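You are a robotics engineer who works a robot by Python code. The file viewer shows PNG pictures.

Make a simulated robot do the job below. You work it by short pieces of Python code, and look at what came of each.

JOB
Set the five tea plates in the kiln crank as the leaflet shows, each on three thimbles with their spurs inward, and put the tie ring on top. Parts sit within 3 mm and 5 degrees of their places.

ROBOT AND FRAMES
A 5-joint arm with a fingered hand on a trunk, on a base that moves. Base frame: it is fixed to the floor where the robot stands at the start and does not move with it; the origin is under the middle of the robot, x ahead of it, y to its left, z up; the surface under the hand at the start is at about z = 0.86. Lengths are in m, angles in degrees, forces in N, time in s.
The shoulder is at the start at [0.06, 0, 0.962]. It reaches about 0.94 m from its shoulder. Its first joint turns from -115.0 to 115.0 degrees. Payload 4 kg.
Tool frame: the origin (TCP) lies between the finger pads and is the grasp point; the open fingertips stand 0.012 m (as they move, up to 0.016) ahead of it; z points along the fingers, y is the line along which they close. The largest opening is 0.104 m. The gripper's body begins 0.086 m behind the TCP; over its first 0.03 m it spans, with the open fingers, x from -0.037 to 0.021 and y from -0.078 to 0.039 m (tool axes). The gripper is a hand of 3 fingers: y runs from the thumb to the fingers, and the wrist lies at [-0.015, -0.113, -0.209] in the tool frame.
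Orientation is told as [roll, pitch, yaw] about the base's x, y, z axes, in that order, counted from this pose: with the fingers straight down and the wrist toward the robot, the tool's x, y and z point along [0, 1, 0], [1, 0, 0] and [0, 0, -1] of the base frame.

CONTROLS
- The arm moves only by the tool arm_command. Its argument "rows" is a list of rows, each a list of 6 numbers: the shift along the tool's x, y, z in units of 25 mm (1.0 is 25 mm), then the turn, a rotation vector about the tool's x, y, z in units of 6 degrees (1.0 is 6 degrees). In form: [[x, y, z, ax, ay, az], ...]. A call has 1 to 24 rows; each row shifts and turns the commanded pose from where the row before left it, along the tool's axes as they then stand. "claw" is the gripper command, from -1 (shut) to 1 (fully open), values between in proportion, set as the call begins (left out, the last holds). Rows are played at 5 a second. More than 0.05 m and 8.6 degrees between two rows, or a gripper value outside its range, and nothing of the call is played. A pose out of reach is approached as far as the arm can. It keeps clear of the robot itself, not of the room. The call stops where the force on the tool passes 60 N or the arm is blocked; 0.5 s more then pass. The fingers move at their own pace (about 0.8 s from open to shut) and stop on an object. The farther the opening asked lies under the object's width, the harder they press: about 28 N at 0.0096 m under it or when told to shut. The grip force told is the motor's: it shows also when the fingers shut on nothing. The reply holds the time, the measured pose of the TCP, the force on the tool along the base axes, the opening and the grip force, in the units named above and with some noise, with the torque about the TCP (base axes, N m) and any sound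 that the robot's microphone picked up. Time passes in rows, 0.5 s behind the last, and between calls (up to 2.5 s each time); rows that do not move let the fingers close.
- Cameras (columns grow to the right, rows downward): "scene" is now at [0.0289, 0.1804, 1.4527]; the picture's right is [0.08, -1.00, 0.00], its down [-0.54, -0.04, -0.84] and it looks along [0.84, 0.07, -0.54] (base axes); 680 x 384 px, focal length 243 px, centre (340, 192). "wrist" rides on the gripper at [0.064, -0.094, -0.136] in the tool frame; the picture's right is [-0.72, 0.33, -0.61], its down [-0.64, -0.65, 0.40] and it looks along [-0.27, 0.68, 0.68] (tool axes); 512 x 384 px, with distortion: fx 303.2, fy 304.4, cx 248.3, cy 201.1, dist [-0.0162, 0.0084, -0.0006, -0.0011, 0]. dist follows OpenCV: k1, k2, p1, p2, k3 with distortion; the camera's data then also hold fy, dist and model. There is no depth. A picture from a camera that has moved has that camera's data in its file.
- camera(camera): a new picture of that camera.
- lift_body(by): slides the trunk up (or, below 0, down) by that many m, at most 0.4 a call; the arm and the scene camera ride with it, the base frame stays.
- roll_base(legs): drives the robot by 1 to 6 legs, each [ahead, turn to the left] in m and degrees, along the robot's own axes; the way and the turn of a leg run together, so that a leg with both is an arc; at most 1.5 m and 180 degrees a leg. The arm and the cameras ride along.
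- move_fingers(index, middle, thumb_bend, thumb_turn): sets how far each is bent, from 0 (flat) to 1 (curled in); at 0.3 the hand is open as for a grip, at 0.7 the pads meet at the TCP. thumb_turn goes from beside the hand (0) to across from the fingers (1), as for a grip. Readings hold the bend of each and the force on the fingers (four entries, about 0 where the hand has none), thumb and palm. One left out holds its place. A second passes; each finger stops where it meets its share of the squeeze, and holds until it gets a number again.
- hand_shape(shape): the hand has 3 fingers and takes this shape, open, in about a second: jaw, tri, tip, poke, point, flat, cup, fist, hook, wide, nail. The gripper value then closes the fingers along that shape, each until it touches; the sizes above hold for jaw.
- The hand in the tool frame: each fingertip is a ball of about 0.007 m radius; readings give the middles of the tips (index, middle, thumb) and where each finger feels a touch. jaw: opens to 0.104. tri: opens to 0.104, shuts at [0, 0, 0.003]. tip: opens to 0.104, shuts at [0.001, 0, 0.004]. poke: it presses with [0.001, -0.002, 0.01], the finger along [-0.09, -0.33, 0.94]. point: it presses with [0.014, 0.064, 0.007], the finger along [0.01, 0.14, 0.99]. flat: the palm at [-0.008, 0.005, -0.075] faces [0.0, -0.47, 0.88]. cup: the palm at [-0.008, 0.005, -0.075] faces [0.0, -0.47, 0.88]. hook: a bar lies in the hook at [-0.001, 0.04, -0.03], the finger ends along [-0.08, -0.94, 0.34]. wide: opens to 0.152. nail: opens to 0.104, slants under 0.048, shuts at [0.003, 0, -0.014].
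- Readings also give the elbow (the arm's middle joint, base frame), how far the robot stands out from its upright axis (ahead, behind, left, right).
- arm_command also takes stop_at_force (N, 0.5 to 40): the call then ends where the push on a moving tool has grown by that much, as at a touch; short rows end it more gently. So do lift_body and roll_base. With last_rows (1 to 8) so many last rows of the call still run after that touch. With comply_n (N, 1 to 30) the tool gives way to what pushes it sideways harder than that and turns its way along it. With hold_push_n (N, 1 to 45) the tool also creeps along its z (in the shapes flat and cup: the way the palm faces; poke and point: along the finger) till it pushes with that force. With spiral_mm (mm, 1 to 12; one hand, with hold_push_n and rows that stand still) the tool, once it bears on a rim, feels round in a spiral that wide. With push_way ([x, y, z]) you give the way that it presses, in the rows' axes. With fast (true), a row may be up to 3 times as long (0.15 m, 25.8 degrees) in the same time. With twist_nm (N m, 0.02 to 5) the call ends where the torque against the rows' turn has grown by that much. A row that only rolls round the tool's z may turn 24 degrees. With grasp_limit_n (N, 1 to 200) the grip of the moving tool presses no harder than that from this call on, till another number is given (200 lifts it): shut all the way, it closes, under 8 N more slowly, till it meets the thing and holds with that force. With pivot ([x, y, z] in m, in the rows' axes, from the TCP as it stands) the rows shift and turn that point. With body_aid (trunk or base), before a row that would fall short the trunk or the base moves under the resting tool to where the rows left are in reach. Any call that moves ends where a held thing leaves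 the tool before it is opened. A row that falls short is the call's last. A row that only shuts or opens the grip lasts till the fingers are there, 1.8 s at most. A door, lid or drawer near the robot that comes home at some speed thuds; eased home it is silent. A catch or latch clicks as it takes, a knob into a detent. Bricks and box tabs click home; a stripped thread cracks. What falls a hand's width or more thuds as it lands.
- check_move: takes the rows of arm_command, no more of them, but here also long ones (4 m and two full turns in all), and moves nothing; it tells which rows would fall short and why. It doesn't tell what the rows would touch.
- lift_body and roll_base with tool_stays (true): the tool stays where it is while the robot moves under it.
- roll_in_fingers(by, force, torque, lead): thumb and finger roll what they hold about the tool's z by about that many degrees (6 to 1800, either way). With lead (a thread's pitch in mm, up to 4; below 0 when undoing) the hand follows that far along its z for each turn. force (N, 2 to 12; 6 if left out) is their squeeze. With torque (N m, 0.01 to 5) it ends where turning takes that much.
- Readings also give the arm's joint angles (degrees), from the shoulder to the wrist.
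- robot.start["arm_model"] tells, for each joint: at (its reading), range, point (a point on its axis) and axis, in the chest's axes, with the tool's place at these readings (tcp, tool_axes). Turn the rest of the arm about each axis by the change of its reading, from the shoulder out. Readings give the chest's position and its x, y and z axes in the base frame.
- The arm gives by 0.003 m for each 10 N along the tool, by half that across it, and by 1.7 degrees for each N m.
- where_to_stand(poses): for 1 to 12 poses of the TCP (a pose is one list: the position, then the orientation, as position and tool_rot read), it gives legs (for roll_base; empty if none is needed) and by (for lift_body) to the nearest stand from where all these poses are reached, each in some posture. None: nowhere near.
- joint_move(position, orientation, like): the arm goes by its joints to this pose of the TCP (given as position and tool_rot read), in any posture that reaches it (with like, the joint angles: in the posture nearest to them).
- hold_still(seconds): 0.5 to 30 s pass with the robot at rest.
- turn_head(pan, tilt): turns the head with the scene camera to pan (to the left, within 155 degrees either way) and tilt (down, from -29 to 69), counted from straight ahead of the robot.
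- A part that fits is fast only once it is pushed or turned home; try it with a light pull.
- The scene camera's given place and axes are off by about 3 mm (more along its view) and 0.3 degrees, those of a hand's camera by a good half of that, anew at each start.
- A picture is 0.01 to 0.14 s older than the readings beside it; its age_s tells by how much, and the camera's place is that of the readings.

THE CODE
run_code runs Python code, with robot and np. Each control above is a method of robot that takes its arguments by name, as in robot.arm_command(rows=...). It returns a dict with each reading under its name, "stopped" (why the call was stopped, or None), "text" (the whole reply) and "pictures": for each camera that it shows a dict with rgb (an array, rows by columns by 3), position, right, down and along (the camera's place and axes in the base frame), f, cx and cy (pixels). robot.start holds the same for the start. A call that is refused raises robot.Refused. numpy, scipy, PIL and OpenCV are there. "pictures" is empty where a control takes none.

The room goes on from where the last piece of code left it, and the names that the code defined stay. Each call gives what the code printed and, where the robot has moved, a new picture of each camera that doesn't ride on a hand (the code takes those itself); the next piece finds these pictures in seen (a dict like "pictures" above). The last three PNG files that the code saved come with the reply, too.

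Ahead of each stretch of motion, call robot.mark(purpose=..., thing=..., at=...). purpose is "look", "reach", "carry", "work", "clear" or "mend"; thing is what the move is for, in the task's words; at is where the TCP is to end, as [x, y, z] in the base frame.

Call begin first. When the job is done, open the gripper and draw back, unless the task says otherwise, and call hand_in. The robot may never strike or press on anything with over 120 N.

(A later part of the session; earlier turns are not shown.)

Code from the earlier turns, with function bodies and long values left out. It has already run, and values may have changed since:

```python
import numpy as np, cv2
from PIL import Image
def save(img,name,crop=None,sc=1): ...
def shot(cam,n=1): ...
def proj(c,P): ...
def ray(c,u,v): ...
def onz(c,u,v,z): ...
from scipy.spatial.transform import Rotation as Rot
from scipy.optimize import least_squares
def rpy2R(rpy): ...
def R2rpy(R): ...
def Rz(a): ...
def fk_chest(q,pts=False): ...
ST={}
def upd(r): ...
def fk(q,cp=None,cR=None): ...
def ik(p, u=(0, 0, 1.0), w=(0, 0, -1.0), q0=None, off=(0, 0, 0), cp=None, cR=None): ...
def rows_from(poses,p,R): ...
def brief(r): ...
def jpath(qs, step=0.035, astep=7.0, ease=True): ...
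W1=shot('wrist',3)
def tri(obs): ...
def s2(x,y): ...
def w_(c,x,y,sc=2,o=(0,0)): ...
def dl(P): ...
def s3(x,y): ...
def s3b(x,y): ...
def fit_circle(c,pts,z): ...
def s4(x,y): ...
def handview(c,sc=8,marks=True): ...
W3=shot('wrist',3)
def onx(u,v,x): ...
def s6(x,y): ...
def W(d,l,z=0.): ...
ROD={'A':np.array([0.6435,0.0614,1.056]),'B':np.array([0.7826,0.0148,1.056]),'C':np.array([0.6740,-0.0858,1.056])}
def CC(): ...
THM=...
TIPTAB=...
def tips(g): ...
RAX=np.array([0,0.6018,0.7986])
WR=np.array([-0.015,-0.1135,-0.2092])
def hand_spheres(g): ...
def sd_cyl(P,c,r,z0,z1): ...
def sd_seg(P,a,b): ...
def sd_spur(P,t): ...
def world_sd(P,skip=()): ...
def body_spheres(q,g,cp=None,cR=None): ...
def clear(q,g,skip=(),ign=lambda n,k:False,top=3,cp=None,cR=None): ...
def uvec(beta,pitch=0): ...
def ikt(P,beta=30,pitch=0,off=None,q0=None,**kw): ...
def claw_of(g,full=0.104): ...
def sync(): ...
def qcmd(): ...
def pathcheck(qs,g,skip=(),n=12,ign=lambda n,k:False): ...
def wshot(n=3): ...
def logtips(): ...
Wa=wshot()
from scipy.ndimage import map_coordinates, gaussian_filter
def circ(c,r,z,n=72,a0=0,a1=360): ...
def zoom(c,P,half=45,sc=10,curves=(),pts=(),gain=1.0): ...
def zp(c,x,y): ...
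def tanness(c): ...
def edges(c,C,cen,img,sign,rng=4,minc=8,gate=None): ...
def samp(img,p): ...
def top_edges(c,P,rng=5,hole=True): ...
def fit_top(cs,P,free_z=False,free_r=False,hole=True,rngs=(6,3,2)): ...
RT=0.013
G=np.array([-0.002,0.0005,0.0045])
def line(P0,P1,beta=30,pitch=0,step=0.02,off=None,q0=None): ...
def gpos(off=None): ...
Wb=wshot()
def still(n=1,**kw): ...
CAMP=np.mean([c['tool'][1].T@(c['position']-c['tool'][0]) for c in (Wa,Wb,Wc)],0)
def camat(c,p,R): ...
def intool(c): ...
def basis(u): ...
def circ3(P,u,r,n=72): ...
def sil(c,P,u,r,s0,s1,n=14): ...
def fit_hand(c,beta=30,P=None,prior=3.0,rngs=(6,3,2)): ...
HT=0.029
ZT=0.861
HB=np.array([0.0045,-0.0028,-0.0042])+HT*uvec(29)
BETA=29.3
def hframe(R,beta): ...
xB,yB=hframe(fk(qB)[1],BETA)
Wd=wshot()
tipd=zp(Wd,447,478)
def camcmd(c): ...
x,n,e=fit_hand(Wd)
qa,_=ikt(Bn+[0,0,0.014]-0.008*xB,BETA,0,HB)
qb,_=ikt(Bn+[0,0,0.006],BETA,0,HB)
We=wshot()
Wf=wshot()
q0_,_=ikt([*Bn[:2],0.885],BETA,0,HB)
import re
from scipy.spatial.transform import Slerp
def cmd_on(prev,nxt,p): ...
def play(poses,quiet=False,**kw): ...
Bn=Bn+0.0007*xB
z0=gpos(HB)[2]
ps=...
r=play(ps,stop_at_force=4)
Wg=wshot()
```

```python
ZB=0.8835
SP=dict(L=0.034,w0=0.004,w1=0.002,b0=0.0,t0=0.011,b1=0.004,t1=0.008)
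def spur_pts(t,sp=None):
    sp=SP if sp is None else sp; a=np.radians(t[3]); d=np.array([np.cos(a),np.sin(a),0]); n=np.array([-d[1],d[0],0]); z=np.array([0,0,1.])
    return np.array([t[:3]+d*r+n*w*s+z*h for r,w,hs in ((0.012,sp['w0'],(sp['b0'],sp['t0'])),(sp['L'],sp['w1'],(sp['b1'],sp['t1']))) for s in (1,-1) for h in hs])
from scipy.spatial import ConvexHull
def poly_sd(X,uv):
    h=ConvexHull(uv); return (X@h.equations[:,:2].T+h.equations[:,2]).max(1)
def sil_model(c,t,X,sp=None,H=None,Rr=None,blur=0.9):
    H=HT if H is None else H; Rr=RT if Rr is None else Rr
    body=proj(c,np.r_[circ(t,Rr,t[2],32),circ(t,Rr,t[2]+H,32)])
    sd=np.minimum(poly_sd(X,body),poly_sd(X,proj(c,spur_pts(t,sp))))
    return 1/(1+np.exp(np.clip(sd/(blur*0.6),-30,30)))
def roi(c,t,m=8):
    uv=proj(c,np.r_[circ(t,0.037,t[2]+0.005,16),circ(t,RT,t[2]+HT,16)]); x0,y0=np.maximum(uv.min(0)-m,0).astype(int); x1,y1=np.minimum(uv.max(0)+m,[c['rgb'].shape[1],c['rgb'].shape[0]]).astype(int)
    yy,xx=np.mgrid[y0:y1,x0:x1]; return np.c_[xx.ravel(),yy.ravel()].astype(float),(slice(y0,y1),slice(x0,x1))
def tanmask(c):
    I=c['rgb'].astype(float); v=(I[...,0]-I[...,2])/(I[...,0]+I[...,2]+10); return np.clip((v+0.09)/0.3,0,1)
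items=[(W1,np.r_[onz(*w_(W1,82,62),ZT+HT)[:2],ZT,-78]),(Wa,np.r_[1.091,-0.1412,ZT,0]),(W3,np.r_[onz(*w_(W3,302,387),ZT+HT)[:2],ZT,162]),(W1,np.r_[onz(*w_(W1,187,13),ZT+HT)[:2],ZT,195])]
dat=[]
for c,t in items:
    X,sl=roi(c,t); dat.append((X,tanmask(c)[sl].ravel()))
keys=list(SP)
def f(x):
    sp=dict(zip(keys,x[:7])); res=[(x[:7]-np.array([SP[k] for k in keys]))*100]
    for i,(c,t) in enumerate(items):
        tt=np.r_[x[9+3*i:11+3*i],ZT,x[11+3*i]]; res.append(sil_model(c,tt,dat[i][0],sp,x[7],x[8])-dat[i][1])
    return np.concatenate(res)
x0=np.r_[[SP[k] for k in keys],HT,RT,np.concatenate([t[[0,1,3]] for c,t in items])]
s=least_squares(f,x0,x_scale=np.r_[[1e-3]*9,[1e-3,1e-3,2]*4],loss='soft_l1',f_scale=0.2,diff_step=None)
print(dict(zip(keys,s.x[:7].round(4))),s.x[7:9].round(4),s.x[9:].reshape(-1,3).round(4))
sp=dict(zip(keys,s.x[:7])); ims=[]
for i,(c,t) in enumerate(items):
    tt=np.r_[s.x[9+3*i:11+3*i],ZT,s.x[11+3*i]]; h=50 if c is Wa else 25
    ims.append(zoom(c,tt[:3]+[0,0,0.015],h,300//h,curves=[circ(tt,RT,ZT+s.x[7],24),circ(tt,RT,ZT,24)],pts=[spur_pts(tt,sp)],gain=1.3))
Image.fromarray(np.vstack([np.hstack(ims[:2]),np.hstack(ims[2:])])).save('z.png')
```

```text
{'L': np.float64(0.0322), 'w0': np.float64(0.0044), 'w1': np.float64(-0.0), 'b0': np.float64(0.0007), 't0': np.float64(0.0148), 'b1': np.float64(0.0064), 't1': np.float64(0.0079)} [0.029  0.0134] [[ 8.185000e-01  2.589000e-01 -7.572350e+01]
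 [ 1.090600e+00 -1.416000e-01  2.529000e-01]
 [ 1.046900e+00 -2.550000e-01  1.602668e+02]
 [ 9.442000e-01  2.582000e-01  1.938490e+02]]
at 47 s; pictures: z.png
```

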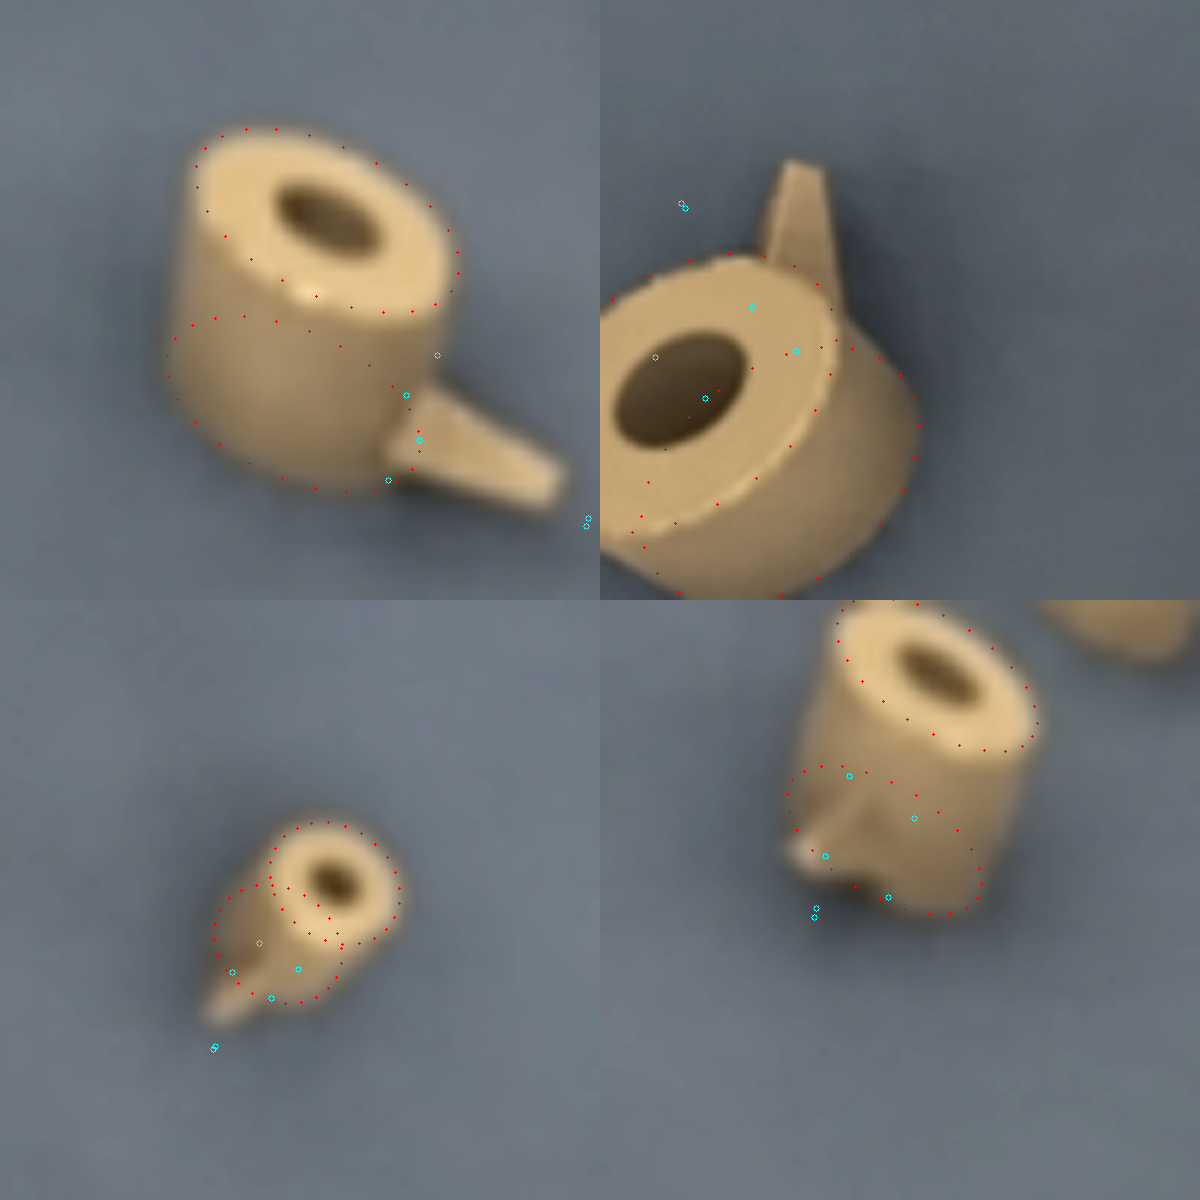

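```python
SP=dict(L=0.030,w0=0.0045,w1=0.002,b0=0.003,t0=0.010,b1=0.006,t1=0.009)
def spur_pts(t,sp=None):
    sp=SP if sp is None else sp; a=np.radians(t[3]); d=np.array([np.cos(a),np.sin(a),0]); n=np.array([-d[1],d[0],0]); z=np.array([0,0,1.])
    out=[]
    for r,w,b,h in ((0.0125,sp['w0'],sp['b0'],sp['t0']),(sp['L'],sp['w1'],sp['b1'],sp['t1'])):
        out+=[t[:3]+d*r+n*w+z*b,t[:3]+d*r-n*w+z*b,t[:3]+d*r+z*h]
    return np.array(out)
Pb=fit_top([Wb],[1.0432,-0.2586,0.890])[0]
items=[(W1,np.r_[0.8185,0.2589,ZT,-72]),(Wa,np.r_[1.0906,-0.1416,ZT,-25]),(W3,np.r_[1.0469,-0.255,ZT,160]),(W1,np.r_[0.9442,0.2582,ZT,188]),(Wb,np.r_[Pb[:2],ZT,160])]
dat=[]
for c,t in items:
    X,sl=roi(c,t); I=c['rgb'].astype(float)[sl].reshape(-1,3); m=tanmask(c)[sl].ravel()
    ok=np.ones(len(X),bool)
    if c is Wb: ok=(X[:,1]<187+ (860-(X[:,0]-165)*7*0.5+215)/7-3)&(X[:,0]<165+670/7)&(X[:,1]>187+330/7)
    dat.append((X[ok],m[ok]))
def f(x):
    sp=dict(zip(keys,x[:7])); res=[(x[:7]-np.array([SP[k] for k in keys]))*300]
    for i,(c,t) in enumerate(items):
        tt=np.r_[x[9+3*i:11+3*i],ZT,x[11+3*i]]; res.append(sil_model(c,tt,dat[i][0],sp,x[7],x[8])-dat[i][1])
        if c is Wb: res.append(2*(proj(c,spur_pts(tt,sp)[2])[0]-[165+500/7-.5,187+735/7-.5]))
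    return np.concatenate(res)
x0=np.r_[[SP[k] for k in keys],HT,RT,np.concatenate([t[[0,1,3]] for c,t in items])]
s=least_squares(f,x0,x_scale=np.r_[[1e-3]*9,[1e-3,1e-3,2]*5],loss='soft_l1',f_scale=0.2)
print(dict(zip(keys,s.x[:7].round(4).tolist())),s.x[7:9].round(4),s.x[9:].reshape(-1,3).round(4).tolist())
sp=dict(zip(keys,s.x[:7])); ims=[]
for i,(c,t) in enumerate(items):
    tt=np.r_[s.x[9+3*i:11+3*i],ZT,s.x[11+3*i]]; h=50 if c is Wa or c is Wb else 25
    ims.append(zoom(c,tt[:3]+[0,0,0.015],h,250//h,curves=[circ(tt,RT,ZT+s.x[7],24),circ(tt,RT,ZT,24)],pts=[spur_pts(tt,sp)],gain=1.3))
tt=np.r_[s.x[21:23],ZT,s.x[23]]; t2=tt.copy(); t2[:2]=fit_top([Wa],[1.044,-0.259,0.89])[0][:2]
ims.append(zoom(Wa,t2[:3]+[0,0,0.015],50,5,pts=[spur_pts(t2,sp)],gain=1.6))
Image.fromarray(np.vstack([np.hstack(ims[:3]),np.hstack(ims[3:])])).save('z.png')
```

```text
{'L': 0.0299, 'w0': 0.0063, 'w1': 0.0029, 'b0': 0.0027, 't0': 0.0124, 'b1': 0.0091, 't1': 0.0152} [0.0285 0.0135] [[0.8187, 0.259, -77.5756], [1.0907, -0.1414, -22.2404], [1.0475, -0.2553, 152.9037], [0.9447, 0.2584, 188.3236], [1.043, -0.2584, 154.3893]]
at 47 s; pictures: z.png
```

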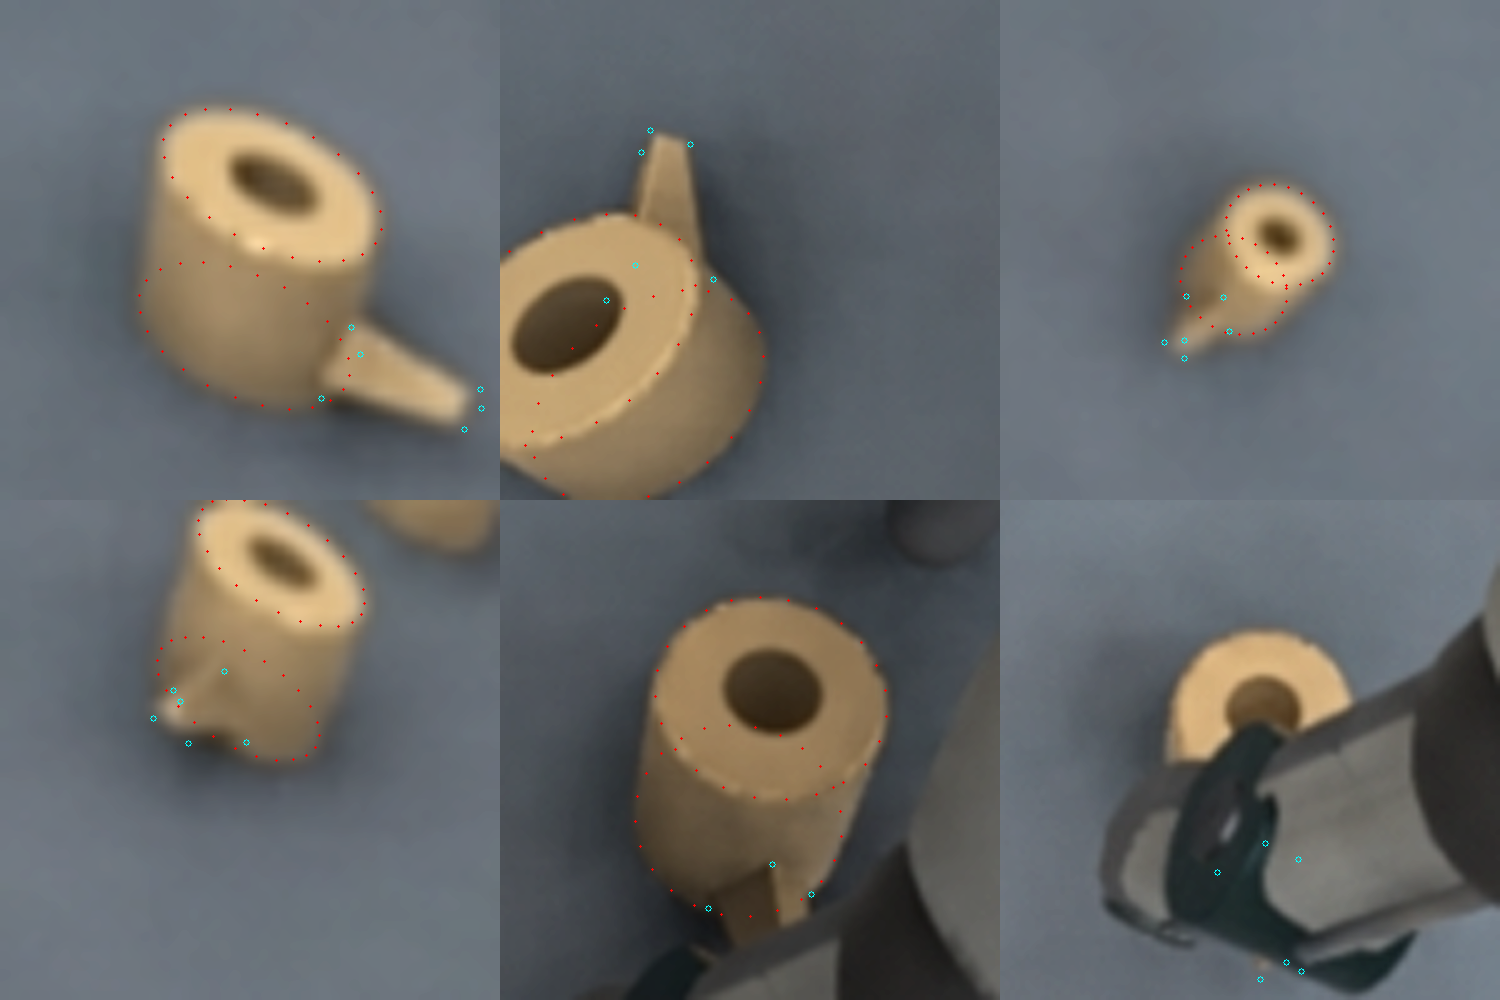

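```python
SP=dict(L=0.029,w0=0.005,w1=0.0022,b0=0.003,t0=0.012,b1=0.010,t1=0.014)
ROD['A']=onz(W1,141.75,119.75,1.057); Cf=onz(*w_(W1,392,484),ZB); print(ROD['A'],Cf,onz(W1,169.5,153.25,ZB),onz(*w_(W1,183,402),ZB))
ROD['A']=np.array([0.6450,0.0645,1.056]); ROD['C']=np.array([0.6752,-0.0832,1.056]); ROD['B'][2]=1.056
def target(k): v=CC()-ROD[k]; return np.degrees(np.arctan2(v[1],v[0]))
print([round(target(k),1) for k in 'ABC'],CC())
for k in THM: THM[k][2]=ZT; THM[k][:2]+=[0.002,0.004]
THM[5]=np.array([1.0907,-0.1414,ZT,-22.]); THM[1]=np.array([0.8187,0.259,ZT,-77.]); THM[2]=np.array([0.9447,0.2584,ZT,188.])
def spur_cloud(t):
    V=spur_pts(t); out=[]
    for s in np.linspace(0,1,12):
        a,b,c=V[:3]*(1-s)+V[3:]*s
        for w in np.linspace(0,1,4): out+=[a+(c-a)*w,b+(c-b)*w]
    return np.array(out)
from scipy.spatial.distance import cdist
def sd_spur(P,t):
    if np.min(np.linalg.norm(P-t[:3],axis=1))>0.08: return np.linalg.norm(P-t[:3],axis=1)-0.03
    return cdist(P,spur_cloud(t)).min(1)
def hand_spheres(g):
    T=tips(g); S=[];N=[]
    for k,(K,r0,b) in enumerate([([0.011,0.018,-0.078],0.011,0.006),([-0.013,0.022,-0.076],0.011,0.012),([0.003,-0.023,-0.088],0.015,-0.002)]):
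        K=np.array(K); bul=b+np.sign(b)*max(0,(0.104-g))/0.104*(0.014 if k<2 else 0.012)
        for s in np.r_[0,0.025,0.05,0.075,0.1,0.15,np.linspace(0.2,1,9)]:
            P=T[k]*(1-s)+K*s+np.array([0,bul*4*s*(1-s),0]); S.append([*P,0.007+(r0-0.007)*s*(s>0.12)]); N.append('imt'[k]+('0' if s<0.12 else '1' if s<.35 else '2'))
    return np.r_[np.array(S),HS_FIX[0]],np.r_[N,HS_FIX[1]]
S=[];N=[]
for x in (-0.022,-0.007,0.008):
    for (y,z) in [(0.02,-0.085),(0.0,-0.09),(-0.02,-0.1),(-0.04,-0.105),(-0.06,-0.115),(0.0,-0.11),(-0.02,-0.12)]: S.append([x,y,z,0.015]); N.append('palm')
ex=np.array([1.,0,0]); ey=np.cross(RAX,ex)
for t in (0.09,0.07,0.05,0.03):
    for a in np.radians(np.arange(0,360,30)): S.append([*(WR+RAX*t+0.033*(ex*np.cos(a)+ey*np.sin(a))),0.012]); N.append('roll')
S.append([*WR,0.056]); N.append('wrist'); S.append([0.067,-0.101,-0.143,0.018]); N.append('cam')
for s_ in np.linspace(0.2,1,5): S.append([*(np.array([0.067,-0.101,-0.143])*(1-s_)+np.array([0.015,-0.068,-0.128])*s_),0.008]); N.append('bracket')
HS_FIX=(np.array(S),np.array(N))
def pol(c,r,a,z): return np.array([c[0]+r*np.cos(np.radians(a)),c[1]+r*np.sin(np.radians(a)),z])
def push_q(t,f,a,g,beta,pitch=0,r=0.026,h=0.010,q0=None):
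    q,e=ikt(pol(t,r,a,t[2]+h),beta,pitch,tips(g)[f],ST['q'] if q0 is None else q0); assert e<1,e; return q
def spur_gap(q,g,t):
    p,R=fk(q); S,N=hand_spheres(g); S=S[:45]; d=cdist(p+S[:,:3]@R.T,spur_cloud(t)).min(1)-S[:,3]; return d.min()
def contact_angle(t,yaw,sgn,f,g,beta,**kw):
    tt=t.copy(); tt[3]=yaw; prev=None
    for da in np.arange(80,4,-2.):
        d=spur_gap(push_q(t,f,yaw-sgn*da,g,beta,**kw),g,tt)
        if d<=0: return yaw-sgn*(da+2*(-d)/(prev-d) if prev is not None else da)
        prev=d
THM[6]=np.array([*ROD['B'][:2],ZB,172.]); t=THM[6]; g=0.0732
a0=contact_angle(t,172,1,2,g,BETA); a1=contact_angle(t,target('B')%360,1,2,g,BETA); print(a0,a1)
for a in (a0-12,a0,a1): print(round(a),clear(push_q(t,2,a,g,BETA),g,skip=('sp6',),top=5))
print(np.degrees(np.arctan2(*(ST['p']+ST['R']@tips(g)[2]-t[:3])[1::-1])),(ST['p']+ST['R']@tips(g)[2]-t[:3]))
```

```text
[0.64169509 0.06478036 1.057     ] [ 0.67624781 -0.08515605  0.8835    ] [0.78645611 0.01887001 0.8835    ] [0.64162254 0.06363814 0.8835    ]
[np.float64(-48.9), np.float64(-167.7), np.float64(72.4)] [ 7.01486688e-01 -2.99781776e-04  1.05600000e+00]
150.12387618877443 170.45884149282563
138 [(2.9, 'base', 'm0'), (4.1, 'th6', 't1'), (12.9, 'rodB', 't1'), (14.1, 'rodA', 'wrist'), (18.6, 'table', 'm0')]
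150 [(0.5, 'base', 'm0'), (5.0, 'th6', 't0'), (14.0, 'rodB', 't0'), (16.7, 'rodC', 'roll'), (17.6, 'rodA', 'wrist')]
170 [(-0.6, 'base', 'm0'), (5.0, 'th6', 't0'), (8.5, 'rodC', 'roll'), (14.0, 'rodB', 't0'), (18.6, 'table', 'm0')]
142.3072336968684 [-0.03157088  0.02439438  0.02013422]
at 47 s; pictures: none, as the robot has not moved
```

```python
ROD['A']=np.array([0.6412,0.0632,1.056]); ROD['C']=np.array([0.6752,-0.085,1.056])
g=0.085; kw=dict(h=0.011)
a0=contact_angle(t,172,1,2,g,BETA,**kw); a1=contact_angle(t,target('B')%360,1,2,g,BETA,**kw); print(a0,a1)
for a in (a0-12,a0,a1): print(round(a),clear(push_q(t,2,a,g,BETA,**kw),g,skip=('sp6',),top=4))
def claw_for(g): return float(np.interp(g,[0,0.0732,0.1035],[-1,claw_of(0.07),1]))
robot.mark(purpose='work',thing='thimble spur, turned inward',at=list(map(float,fk(push_q(t,2,a1,g,BETA,**kw))[0])))
r=play([ST['cmd']]*3,claw=claw_for(g)); logtips(); TIPTAB[r['finger_gap']]=np.array(r['fingertips']); g=r['finger_gap']
Wh=wshot(); Image.fromarray(zoom(Wh,t[:3],60,8,curves=[circ(t,RT,t[2]+HT,24)],pts=[spur_pts(t)],gain=1.4)).save('z.png')
```

```text
150.98609908472795 171.8122491788525
139 [(2.3, 'th6', 't1'), (4.0, 'base', 't0'), (10.4, 'rodB', 't2'), (15.6, 'rodA', 'wrist')]
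151 [(4.0, 'base', 't0'), (4.1, 'th6', 't1'), (13.1, 'rodB', 't1'), (14.9, 'rodC', 'roll')]
172 [(4.0, 'base', 't0'), (5.0, 'th6', 't0'), (7.7, 'rodC', 'roll'), (14.0, 'rodB', 't0')]
t 49.4 p [0.7851, 0.0139, 0.9057] rot [29.3, -0.1, -39.6] F [-0.1, 0.2, 0.0] gap 0.0827 grip 0.1 stop None
gap 0.0827 bend [0.38, 0.38, 0.39, 0.98] tips [[0.0058, 0.0499, 0.0046], [-0.0115, 0.0476, 0.0046], [-0.0001, -0.0497, 0.0035]] ff [0.0, 0.1, 0.0, 0.0, 0.0, 0.0]
at 49 s; pictures: scene, z.png
```

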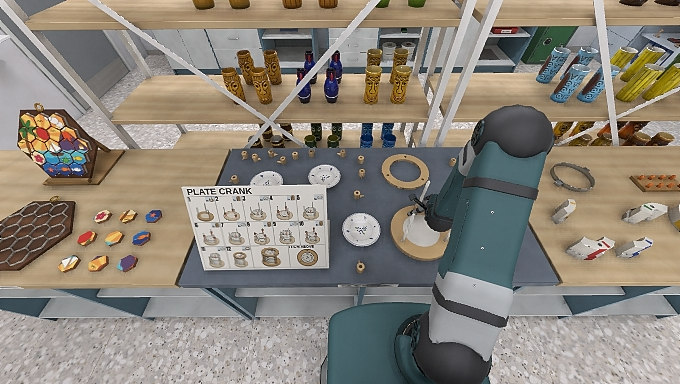

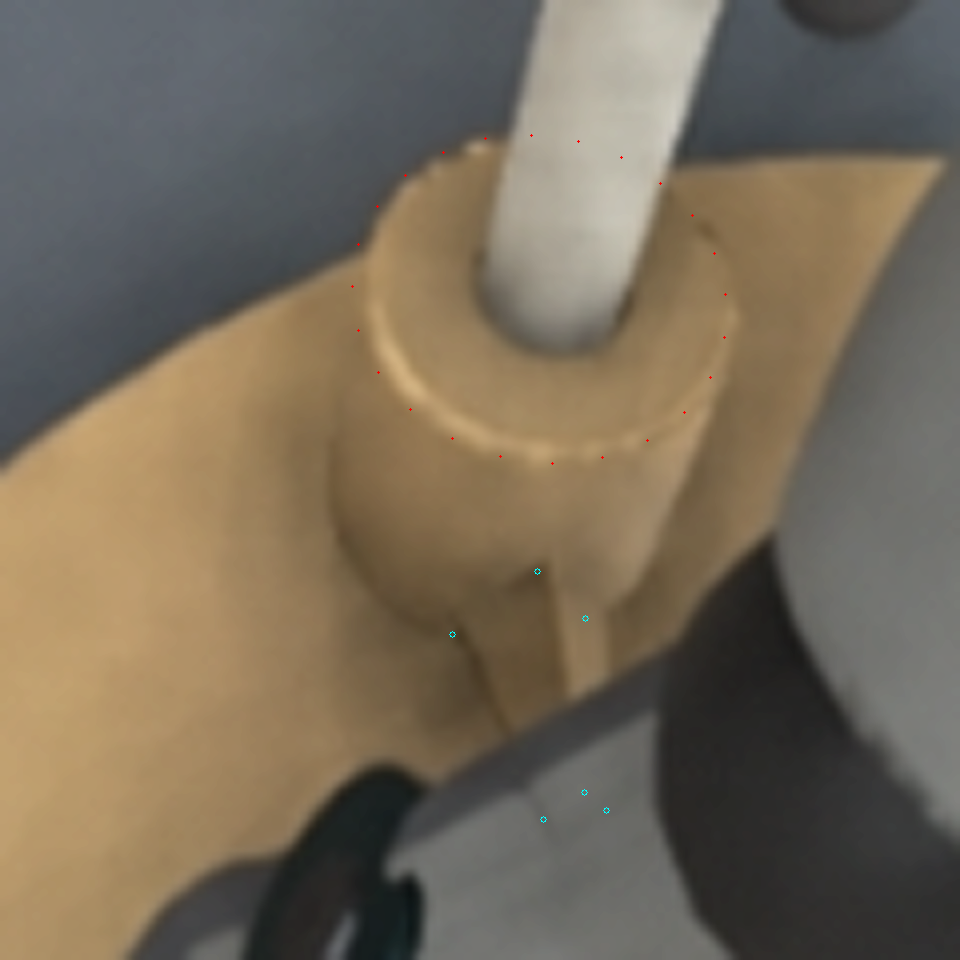

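```python
def push_poses(t,f,g,beta,a_start,a_end,pitch=0,r=0.026,h=0.011,da=7):
    n=max(1,int(np.ceil(abs(a_end-a_start)/da))); al=list(np.linspace(a_start,a_end,n+1))
    al=al[:-1]+[a_end-np.sign(a_end-a_start)*min(2.0,abs(a_end-a_start)/n/3),a_end]
    return [fk(push_q(t,f,a,g,beta,pitch,r,h)) for a in al]
ps=[fk(push_q(t,2,141,g,BETA,0,0.036,0.013))]+push_poses(t,2,g,BETA,141,171.8)
r=play(ps); Wi=wshot()
qe=qcmd(); p_,R_=ST['cmd']; P0=gpos()
outs=[fk(push_q(t,2,167,g,BETA,0,0.031,0.017)),fk(push_q(t,2,175,g,BETA,0,0.042,0.034))]
qv,_=ikt(t[:3]-0.045*xB+0.002*yB+[0,0,0.06],BETA,0,G,ST['q']); print(clear(qv,g,top=4)); print(clear(push_q(t,2,175,g,BETA,0,0.042,0.034),g,top=4))
Image.fromarray(zoom(Wi,t[:3],60,8,curves=[circ(t,RT,t[2]+HT,24)],pts=[spur_pts(np.r_[t[:3],192.8])],gain=1.4)).save('z.png')
```

```text
t 51.2 p [0.7931, -0.0127, 0.8973] rot [29.3, 0.0, -42.6] F [-0.6, -0.1, -0.5] gap 0.0827 grip 0.0 stop None
[(7.7, 'rodC', 'palm'), (42.6, 'rodA', 'cam'), (48.3, 'base', 'm0'), (50.7, 'rodB', 't0')]
[(4.5, 'rodC', 'roll'), (16.9, 'sp6', 't0'), (20.6, 'base', 'm0'), (21.4, 'th6', 't0')]
at 51 s; pictures: scene, z.png
```

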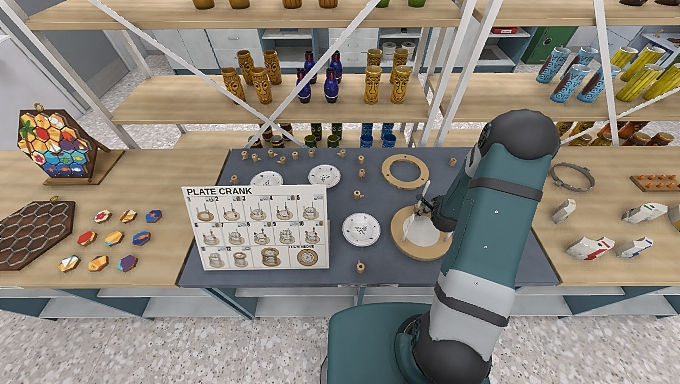

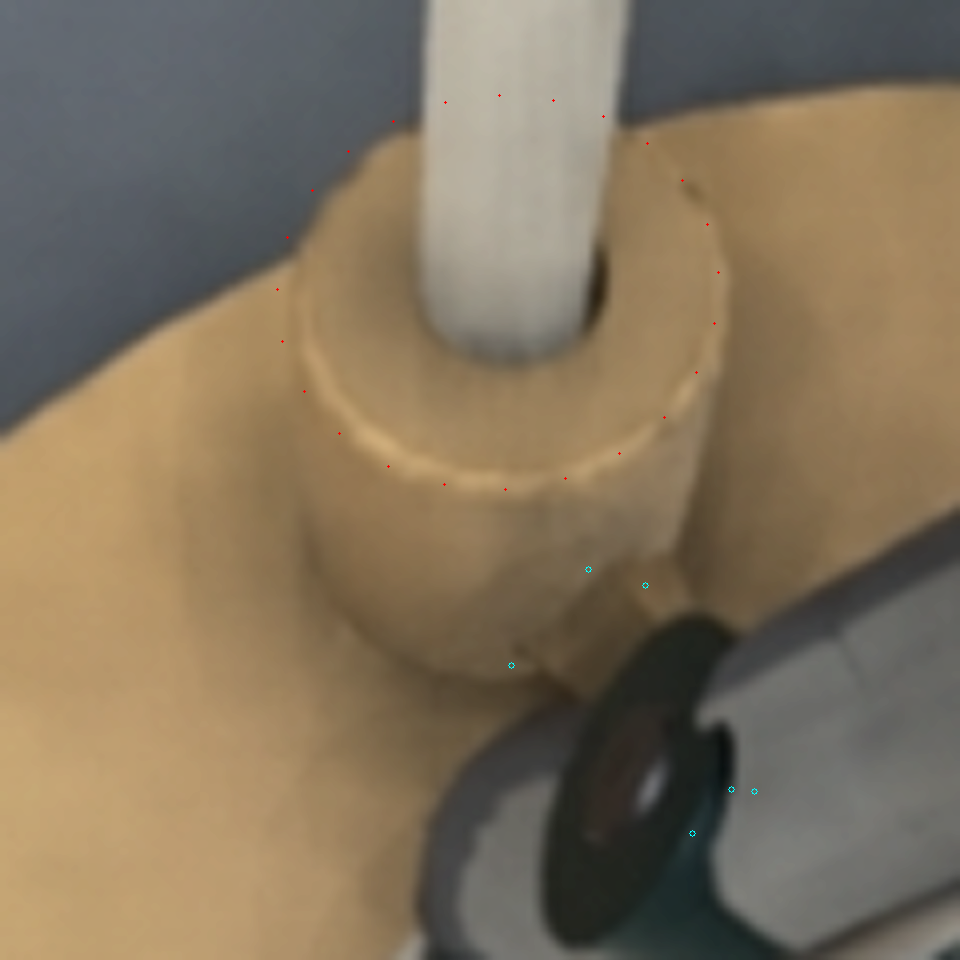

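```python
def visible(q,g,P):
    p,R=fk(q); S,N=hand_spheres(g); m=~np.isin(N,['cam','bracket','wrist','roll']); S=S[m]; o=CAMP; out=[]
    for X in (np.atleast_2d(P)-p)@R:
        out.append((sd_seg(S[:,:3],o,X)-S[:,3]-0.003).min())
    return min(out)
tt=np.r_[t[:3],193]
for dx,dy,dz in [(0,-0.012,0.025),(-0.01,-0.012,0.025),(-0.01,-0.02,0.03),(-0.02,-0.02,0.04),(-0.03,-0.02,0.06),(-0.04,-0.02,0.08),(-0.05,-0.02,0.1),(-0.05,-0.01,0.14)]:
    q,_=ikt(t[:3]+dx*xB+dy*yB+[0,0,dz],BETA,0,G,ST['q']); print(dx,dy,dz,round(visible(q,g,spur_pts(tt))*1000,1),clear(q,g,top=3))
```

```text
0 -0.012 0.025 -10.0 [(11.5, 'rodA', 'wrist'), (12.2, 'rodB', 'i2'), (13.3, 'base', 'm0')]
-0.01 -0.012 0.025 -5.1 [(13.3, 'base', 'm0'), (16.4, 'th6', 'i0'), (17.7, 'rodA', 'roll')]
-0.01 -0.02 0.03 -3.5 [(9.1, 'th6', 'i0'), (14.8, 'rodA', 'roll'), (16.2, 'rodB', 'i2')]
-0.02 -0.02 0.04 0.1 [(16.4, 'th6', 'i0'), (20.2, 'rodB', 'i0'), (20.8, 'rodA', 'roll')]
-0.03 -0.02 0.06 2.4 [(25.5, 'rodC', 'palm'), (26.1, 'rodB', 'i0'), (28.6, 'rodA', 'roll')]
-0.04 -0.02 0.08 4.4 [(15.8, 'rodC', 'palm'), (33.8, 'rodB', 'i0'), (37.5, 'rodA', 'roll')]
-0.05 -0.02 0.1 6.1 [(12.6, 'rodC', 'palm'), (42.7, 'rodB', 'i0'), (52.4, 'rodA', 'roll')]
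-0.05 -0.01 0.14 -2.5 [(35.4, 'rodC', 'palm'), (49.1, 'rodB', 'i0'), (67.2, 'rodA', 't1')]
at 51 s; pictures: none, as the robot has not moved
```

```python
robot.mark(purpose='clear',thing='thimble on the back rod',at=list(map(float,t[:3]+[0,0,0.21])))
q1=push_q(t,2,163,g,BETA,0,0.036,0.016); q2,_=ikt(t[:3]-0.02*xB-0.02*yB+[0,0,0.04],BETA,0,G,ST['q']); q3,_=ikt(t[:3]-0.03*xB-0.022*yB+[0,0,0.055],BETA,0,G,ST['q'])
print(pathcheck([q1,q2,q3],g))
r=play([fk(q1)]+jpath([q1,q2,q3],step=0.02)); Wj=wshot(4)
Image.fromarray(zoom(Wj,t[:3]+[0,0,0.01],45,11,curves=[circ(t,RT,t[2]+HT,24)],pts=[spur_pts(tt)],gain=1.4)).save('z.png'); print(Wj['zo'])
```

```text
[(1.8, 'sp6', 't0'), (4.1, 'base', 'm0'), (10.9, 'rodC', 'roll'), (15.0, 'th6', 't0')]
t 52.9 p [0.7477, 0.0073, 0.9413] rot [29.2, 0.0, -40.8] F [-0.7, -1.1, -0.3] gap 0.0827 grip 0.0 stop None
(152, 211, 11)
at 53 s; pictures: scene, z.png
```

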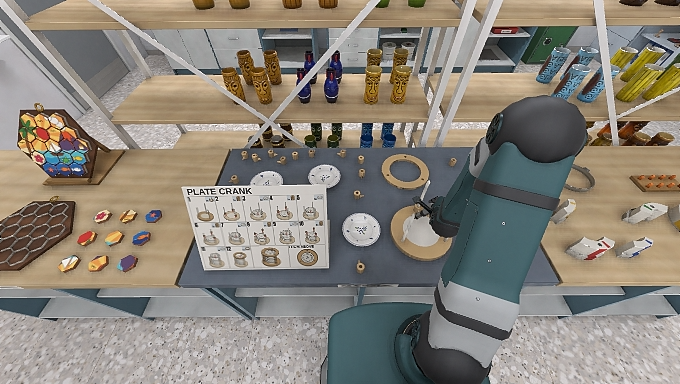

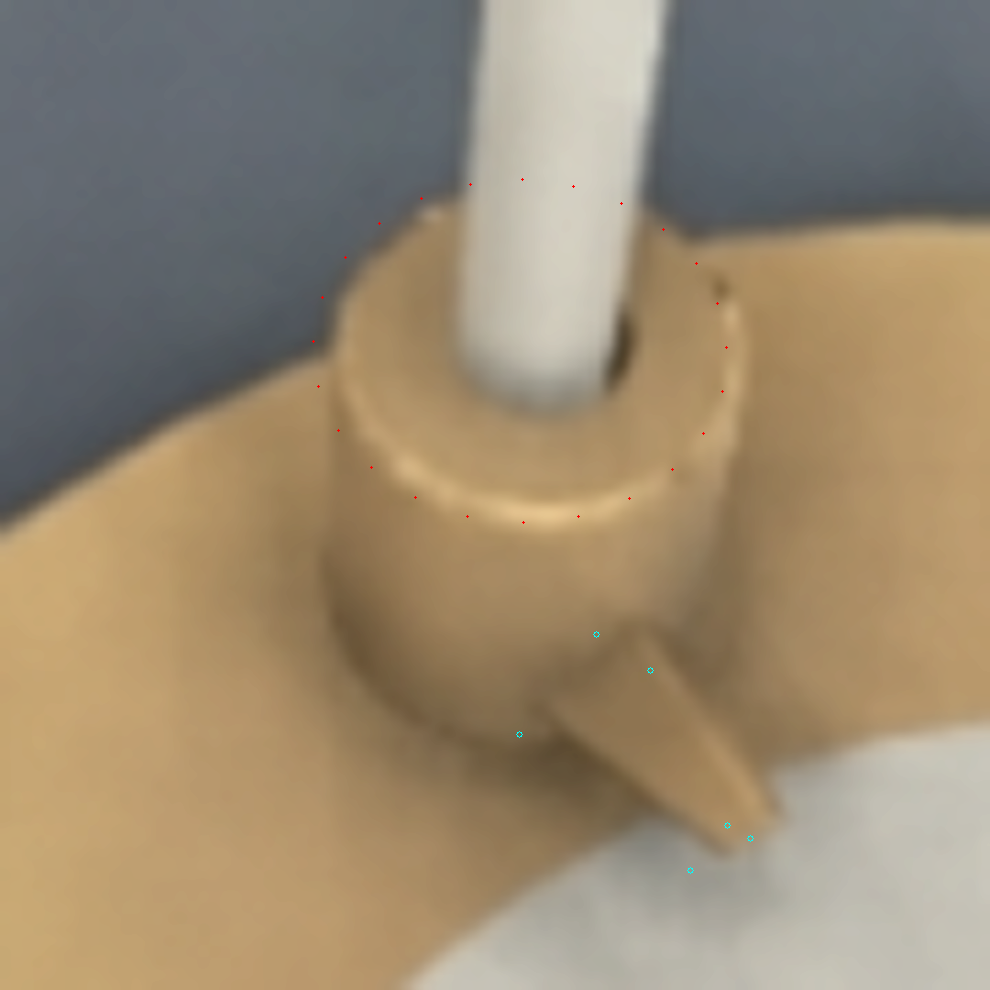

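```python
from scipy.optimize import minimize
def grads(c,sig=0.7):
    key=('g',sig)
    if key not in c:
        I=np.sqrt(c['rgb'].astype(float)+5)*20
        c[key]=[(gaussian_filter(I[...,k],sig,order=(0,1)),gaussian_filter(I[...,k],sig,order=(1,0))) for k in (0,2)]
    return c[key]
def escore(c,C,sig=0.7,cap=10):
    uv=proj(c,C); tg=np.gradient(uv,axis=0); n=np.c_[tg[:,1],-tg[:,0]]; n/=np.linalg.norm(n,axis=1)[:,None]+1e-9; v=0
    for gx,gy in grads(c,sig):
        v=v+(map_coordinates(gx,uv.T[::-1],order=1)*n[:,0]+map_coordinates(gy,uv.T[::-1],order=1)*n[:,1])**2
    return np.tanh(np.sqrt(v/2)/cap)
def seg(a,b,n,s0=0.08,s1=0.92): return a+(b-a)*np.linspace(s0,s1,n)[:,None]
def th_curves(c,t,sp=None,Rr=0.0133,H=None):
    H=HT if H is None else H; o=np.array(c['position']); az=np.degrees(np.arctan2(o[1]-t[1],o[0]-t[0]))
    body=[circ(t,Rr-0.0002,t[2]+H,48)]+sil(c,t[:3],np.array([0,0,1.]),Rr,0.003,H-0.003,8)+[circ(t,Rr,t[2],16,az-75,az+75)]
    V=spur_pts(t,sp); cen=V.mean(0); faces=[(0,2,5,3),(1,2,5,4),(0,1,4,3),(3,4,5)]; vis=[]
    for F in faces:
        n=np.cross(V[F[1]]-V[F[0]],V[F[2]]-V[F[0]]); m=V[list(F)].mean(0); n*=np.sign(n@(m-cen)); vis.append(n@(o-m)>0)
    sp_=[]
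    for (a,b),fs,n in [((2,5),(0,1),14),((0,3),(0,2),14),((1,4),(1,2),14),((3,5),(0,3),4),((4,5),(1,3),4),((3,4),(2,3),4),((0,2),(0,),5),((1,2),(1,),5)]:
        if any(vis[i] for i in fs): sp_.append(seg(V[a],V[b],n))
    return body,sp_
def unhid(c,C,t,g=None):
    o=np.array(c['position']); s=np.linspace(0.0,0.25,26)[1:]; X=C[:,None,:]+(o-C)[:,None,:]*s[None,:,None]
    rr=np.hypot(X[...,0]-t[0],X[...,1]-t[1]); m=~((rr<RT-0.0008)&(X[...,2]<t[2]+HT-0.0005)).any(1)
    if t[2]>ZT+0.01:
        s=np.linspace(0,0.6,120)[1:]; X=C[:,None,:]+(o-C)[:,None,:]*s[None,:,None]; m&=~((np.hypot(X[...,0]-t[0],X[...,1]-t[1])<0.0062)&(X[...,2]<1.056)).any(1)
    uv=proj(c,C); ok=(uv.min(1)>2)&(uv[:,0]<c['rgb'].shape[1]-3)&(uv[:,1]<c['rgb'].shape[0]-3)
    if 'hm' not in c:
        I=gaussian_filter(c['rgb'].astype(float),(0.8,0.8,0)); c['hm']=cv2.dilate(((I[...,0]-I[...,2])/(I[...,0]+I[...,2]+10)>0.1).astype(np.uint8),np.ones((7,7),np.uint8))
    ui=np.clip(np.round(uv).astype(int),0,[c['rgb'].shape[1]-1,c['rgb'].shape[0]-1])
    return m&ok&(c['hm'][ui[:,1],ui[:,0]]>0)
def handmask(c,C):
    if 'gap' not in c: return np.ones(len(C),bool)
    p,R=c['tool']; S,N=hand_spheres(c['gap']); S=S[:45]
    return np.array([(sd_seg(S[:,:3],CAMP,X)-S[:,3]).min()>0.0015 for X in (C-p)@R])
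def th_score(c,t,masks=None,sig=0.7,sp=None,wsp=1.5,**kw):
    b,s_=th_curves(c,t,sp,**kw); tot=0
    for i,C in enumerate(b+s_):
        m=unhid(c,C,t) if masks is None else masks(C)
        tot+=(wsp if i>=len(b) else 1)*(escore(c,C,sig)*m).sum()
    return tot
def fit_th(c,t,span=12,xy=True,verbose=False):
    t=np.array(t,float); cache={}
    def mk(t):
        b,s_=th_curves(c,t); return [unhid(c,C,t)&handmask(c,C) for C in b+s_],len(b)
    def sc(tt,sig,M,part=None):
        b,s_=th_curves(c,tt); L=b+s_
        if len(L)!=len(M) or any(len(a)!=len(m) for a,m in zip(L,M)): M=mk(tt)[0]
        return sum((1.5 if i>=len(b) else 1)*(escore(c,C,sig)*M[i]).sum() for i,C in enumerate(L) if part is None or (i>=len(b))==part)
    if xy:
        M=[np.ones(len(C),bool) if i else m for i,(C,m) in enumerate(zip(sum(th_curves(c,t),[]),mk(t)[0]))]; M=mk(t)[0]
        gs=np.arange(-3,3.1,1)*1e-3; best=max((sc(t+[a,b,0,0],1.2,M,False),a,b) for a in gs for b in gs); t[:2]+=best[1:]
        M=mk(t)[0]; t[:2]+=minimize(lambda x:-sc(t+[x[0]*1e-3,x[1]*1e-3,0,0],0.7,M,False),[0,0],method='Nelder-Mead',options=dict(xatol=.03,fatol=.01,initial_simplex=[[0,0],[.5,0],[0,.5]])).x*1e-3
    ys=np.arange(-span,span+.1,1.0); v=[sc(t+[0,0,0,y],0.7,mk(t+[0,0,0,y])[0] if span>15 else mk(t)[0] if y==ys[0] and False else cache.setdefault('M',mk(t)[0]) if 'M' not in cache else cache['M'],True) for y in ys]
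    v=np.array(v); i=int(np.clip(np.argmax(v),1,len(v)-2)); t[3]+=ys[i]+np.clip(0.5*(v[i-1]-v[i+1])/(v[i-1]-2*v[i]+v[i+1]-1e-9),-1,1)
    if verbose: print(np.round(v,0))
    return t
def show_th(c,t,half=40,sc=8,gain=1.4,extra=None):
    b,s_=th_curves(c,t); return zoom(c,t[:3]+[0,0,0.012],half,sc,curves=[b[0][::2]]+[x[::2] for x in b[1:]]+s_,pts=[] if extra is None else [spur_pts(extra)[5:]],gain=gain)
Wj['gap']=Wh['gap']=g; Wb['gap']=Wa['gap']=0.0732
cal=[(Wj,np.r_[t[:3],196]),(Wh,np.r_[t[:3],172]),(Wa,THM[5].copy()),(Wb,np.r_[1.043,-0.2584,ZT,154]),(W1,THM[1].copy())]
cal=[(c,fit_th(c,x)) for c,x in cal]; print([x.round(4).tolist() for c,x in cal])
for it in range(2):
    MM=[]
    def tot(x):
        sp=dict(zip(keys,np.array([SP[k] for k in keys])+x[:7]*1e-3)); v=0
        for i,(c,tt) in enumerate(cal):
            t2=tt+[0,0,0,x[7+i]*2]; s_=th_curves(c,t2,sp)[1]
            if len(MM)<=i: MM.append([unhid(c,C,t2)&handmask(c,C) for C in s_])
            if len(s_)==len(MM[i]) and all(len(a)==len(m) for a,m in zip(s_,MM[i])): v+=sum((escore(c,C)*m).sum() for C,m in zip(s_,MM[i]))
        return -v+0.5*(x[:7]**2).sum()
    tot(np.zeros(12)); s=minimize(tot,np.zeros(12),method='Powell',options=dict(xtol=0.05,ftol=1e-3,maxfev=1500))
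    SP=dict(zip(keys,(np.array([SP[k] for k in keys])+s.x[:7]*1e-3).tolist())); cal=[(c,tt+[0,0,0,s.x[7+i]*2]) for i,(c,tt) in enumerate(cal)]
    print({k:round(v,4) for k,v in SP.items()},[round(x[3],1) for c,x in cal],s.fun)
Image.fromarray(np.vstack([np.hstack([show_th(*cal[0]),show_th(*cal[1])]),np.hstack([show_th(*cal[2]),show_th(*cal[4],20,16)])])).save('z.png')
```

```text
[[0.7838, 0.0165, 0.8835, 197.7859], [0.7841, 0.017, 0.8835, 167.838], [1.0903, -0.1414, 0.861, -22.3766], [1.0426, -0.2582, 0.861, 143.0], [0.8179, 0.259, 0.861, -75.6063]]
{'L': 0.0291, 'w0': 0.0046, 'w1': 0.0021, 'b0': 0.0031, 't0': 0.0137, 'b1': 0.0104, 't1': 0.0155} [np.float64(196.9), np.float64(167.8), np.float64(-23.2), np.float64(143.0), np.float64(-78.8)] -111.23406294337026
{'L': 0.0292, 'w0': 0.0046, 'w1': 0.0021, 'b0': 0.0032, 't0': 0.0144, 'b1': 0.0109, 't1': 0.016} [np.float64(196.5), np.float64(167.5), np.float64(-23.6), np.float64(143.0), np.float64(-80.1)] -115.12172117726136
at 53 s; pictures: z.png
```

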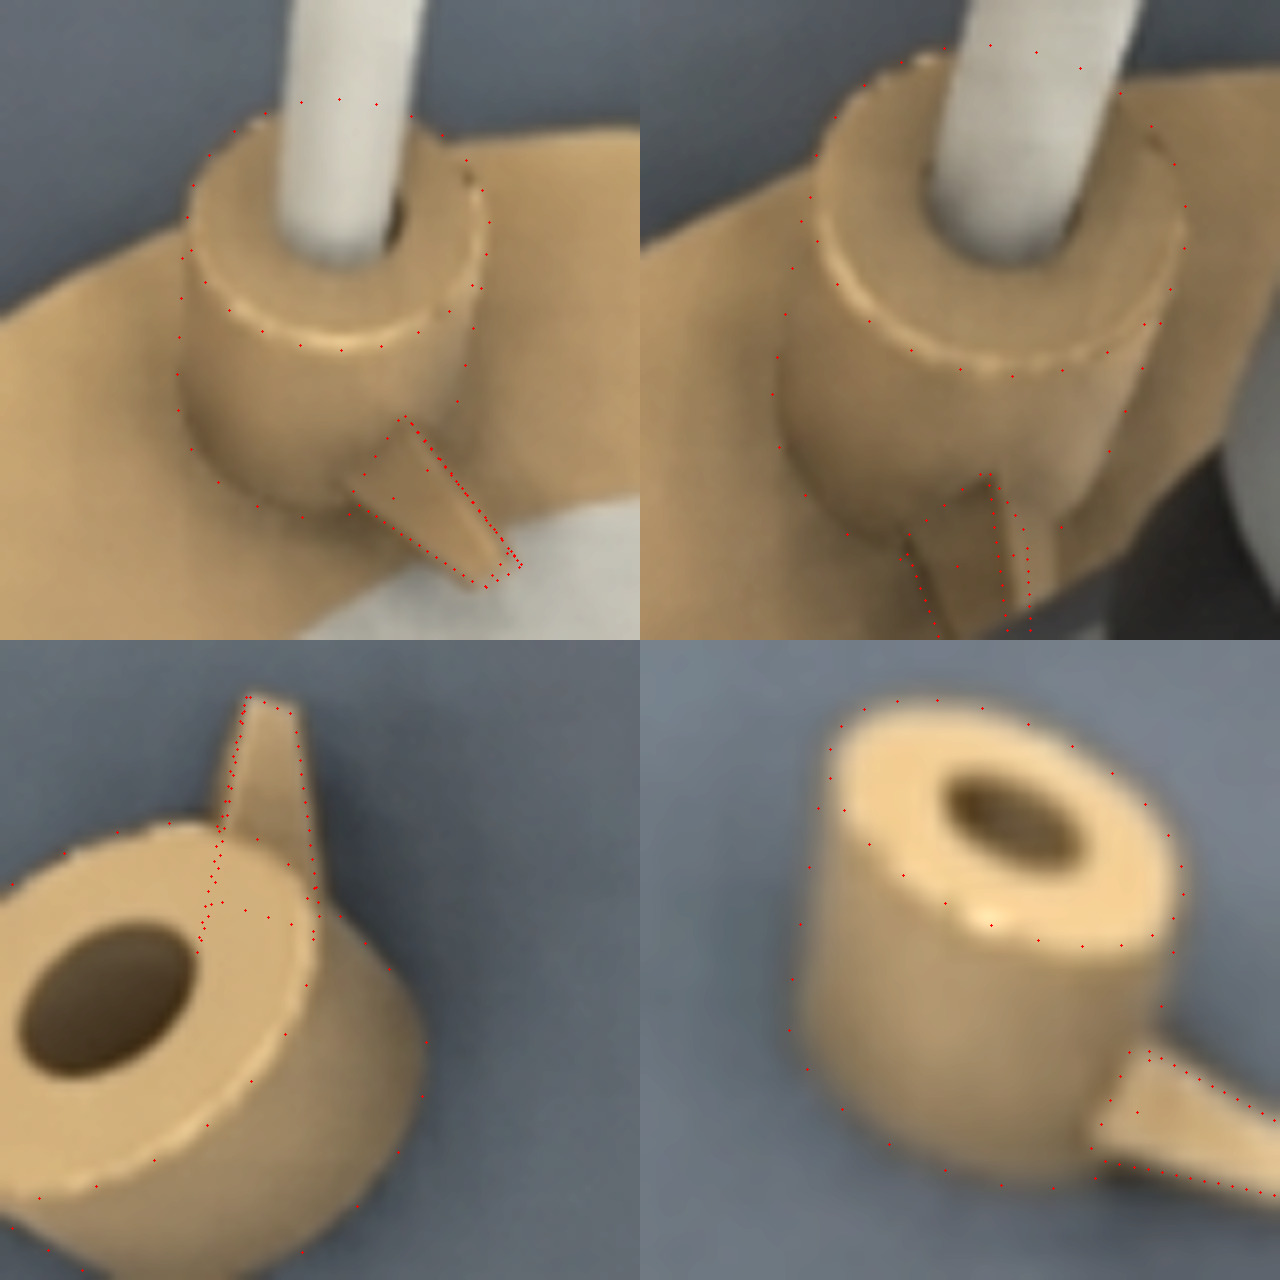

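```python
zoom(Wh,t[:3],60,8); zh=Wh['zo']
def Z(zo,x,y): return np.array([zo[0]+x/zo[2]-.5,zo[1]+y/zo[2]-.5])
zj=(152,211,11); zb=(165,187,7); za=(0,284,8)
def near_idx(c,tt):
    V=spur_pts(tt); o=c['position']; return (0,1) if np.linalg.norm(V[0]-o)<np.linalg.norm(V[1]-o) else (1,0)
obs=[(Wj,cal[0][1].copy(),zj,{'nr':(545,703),'nt':(728,857),'ft':(785,818),'rr':(630,628)},{'r':[(700,733)],'n':[(640,785)]}),
(Wh,np.r_[cal[1][1][:3],172],zh,{'rr':(547,562),'nr':(458,610),'fr':(606,608)},{'r':[(568,695)],'n':[(512,735)],'f':[(608,668)]}),
(Wb,np.r_[1.043,-0.2584,ZT,154],zb,{'rr':(500,735),'nr':(410,778),'fr':(552,778)},{'r':[(512,822)],'n':[(443,850)],'f':[(551,803)]}),
(Wa,np.r_[1.0904,-0.1414,ZT,-22.5],za,{'rt':(250,213),'nt':(298,226)},{'r':[(222,350)],'n':[(322,405)],'f':[(212,340)]})]
def spur_res(c,tt,zo,pts,lns,sp=None):
    n,f_=near_idx(c,tt); uv=proj(c,spur_pts(tt,sp)); ix={'n':n,'f':f_,'r':2}; res=[]
    for k,v in pts.items(): res+=list(uv[ix[k[0]]+(3 if k[1]=='t' else 0)]-Z(zo,*v))
    for k,vs in lns.items():
        a,b=uv[ix[k]],uv[ix[k]+3]; d=(b-a)/np.linalg.norm(b-a)
        for v in vs: w=Z(zo,*v)-a; res.append(1.5*(d[0]*w[1]-d[1]*w[0]))
    return res
SP0=dict(L=0.029,w0=0.005,w1=0.0022,b0=0.003,t0=0.013,b1=0.010,t1=0.0145)
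def f(x):
    sp=dict(zip(keys,np.array([SP0[k] for k in keys])+x[:7]*1e-3)); res=list(x[:7]*0.1)
    for i,(c,tt,zo,pts,lns) in enumerate(obs):
        res+=spur_res(c,tt+[x[11+2*i]*1e-3,x[12+2*i]*1e-3,0,x[7+i]],zo,pts,lns,sp)+[x[11+2*i]*1.5,x[12+2*i]*1.5]
    return np.array(res)
s=least_squares(f,np.zeros(19)); SP=dict(zip(keys,(np.array([SP0[k] for k in keys])+s.x[:7]*1e-3).tolist()))
print({k:round(v,4) for k,v in SP.items()},[round(o[1][3]+s.x[7+i],1) for i,o in enumerate(obs)],s.x[11:].round(2),np.abs(s.fun).max(),np.sqrt(np.diag(np.linalg.inv(s.jac.T@s.jac)))[:11].round(1)*0.4)
print(target('B')%360)
ims=[show_th(c,tt+[s.x[11+2*i]*1e-3,s.x[12+2*i]*1e-3,0,s.x[7+i]]) for i,(c,tt,*_) in enumerate(obs)]
Image.fromarray(np.vstack([np.hstack(ims[:2]),np.hstack(ims[2:])])).save('z.png')
```

```text
{'L': 0.0292, 'w0': 0.0057, 'w1': 0.0021, 'b0': 0.0061, 't0': 0.0137, 'b1': 0.0119, 't1': 0.0159} [np.float64(193.7), np.float64(169.2), np.float64(150.3), np.float64(-24.5)] [ 0.12 -0.26 -0.11 -0.28 -0.7   0.05  0.15  0.11] 1.1941147815913338 [0.2  0.08 0.12 0.36 0.4  0.52 0.6  0.72 0.68 0.76 0.68]
192.8261500941249
at 53 s; pictures: z.png
```

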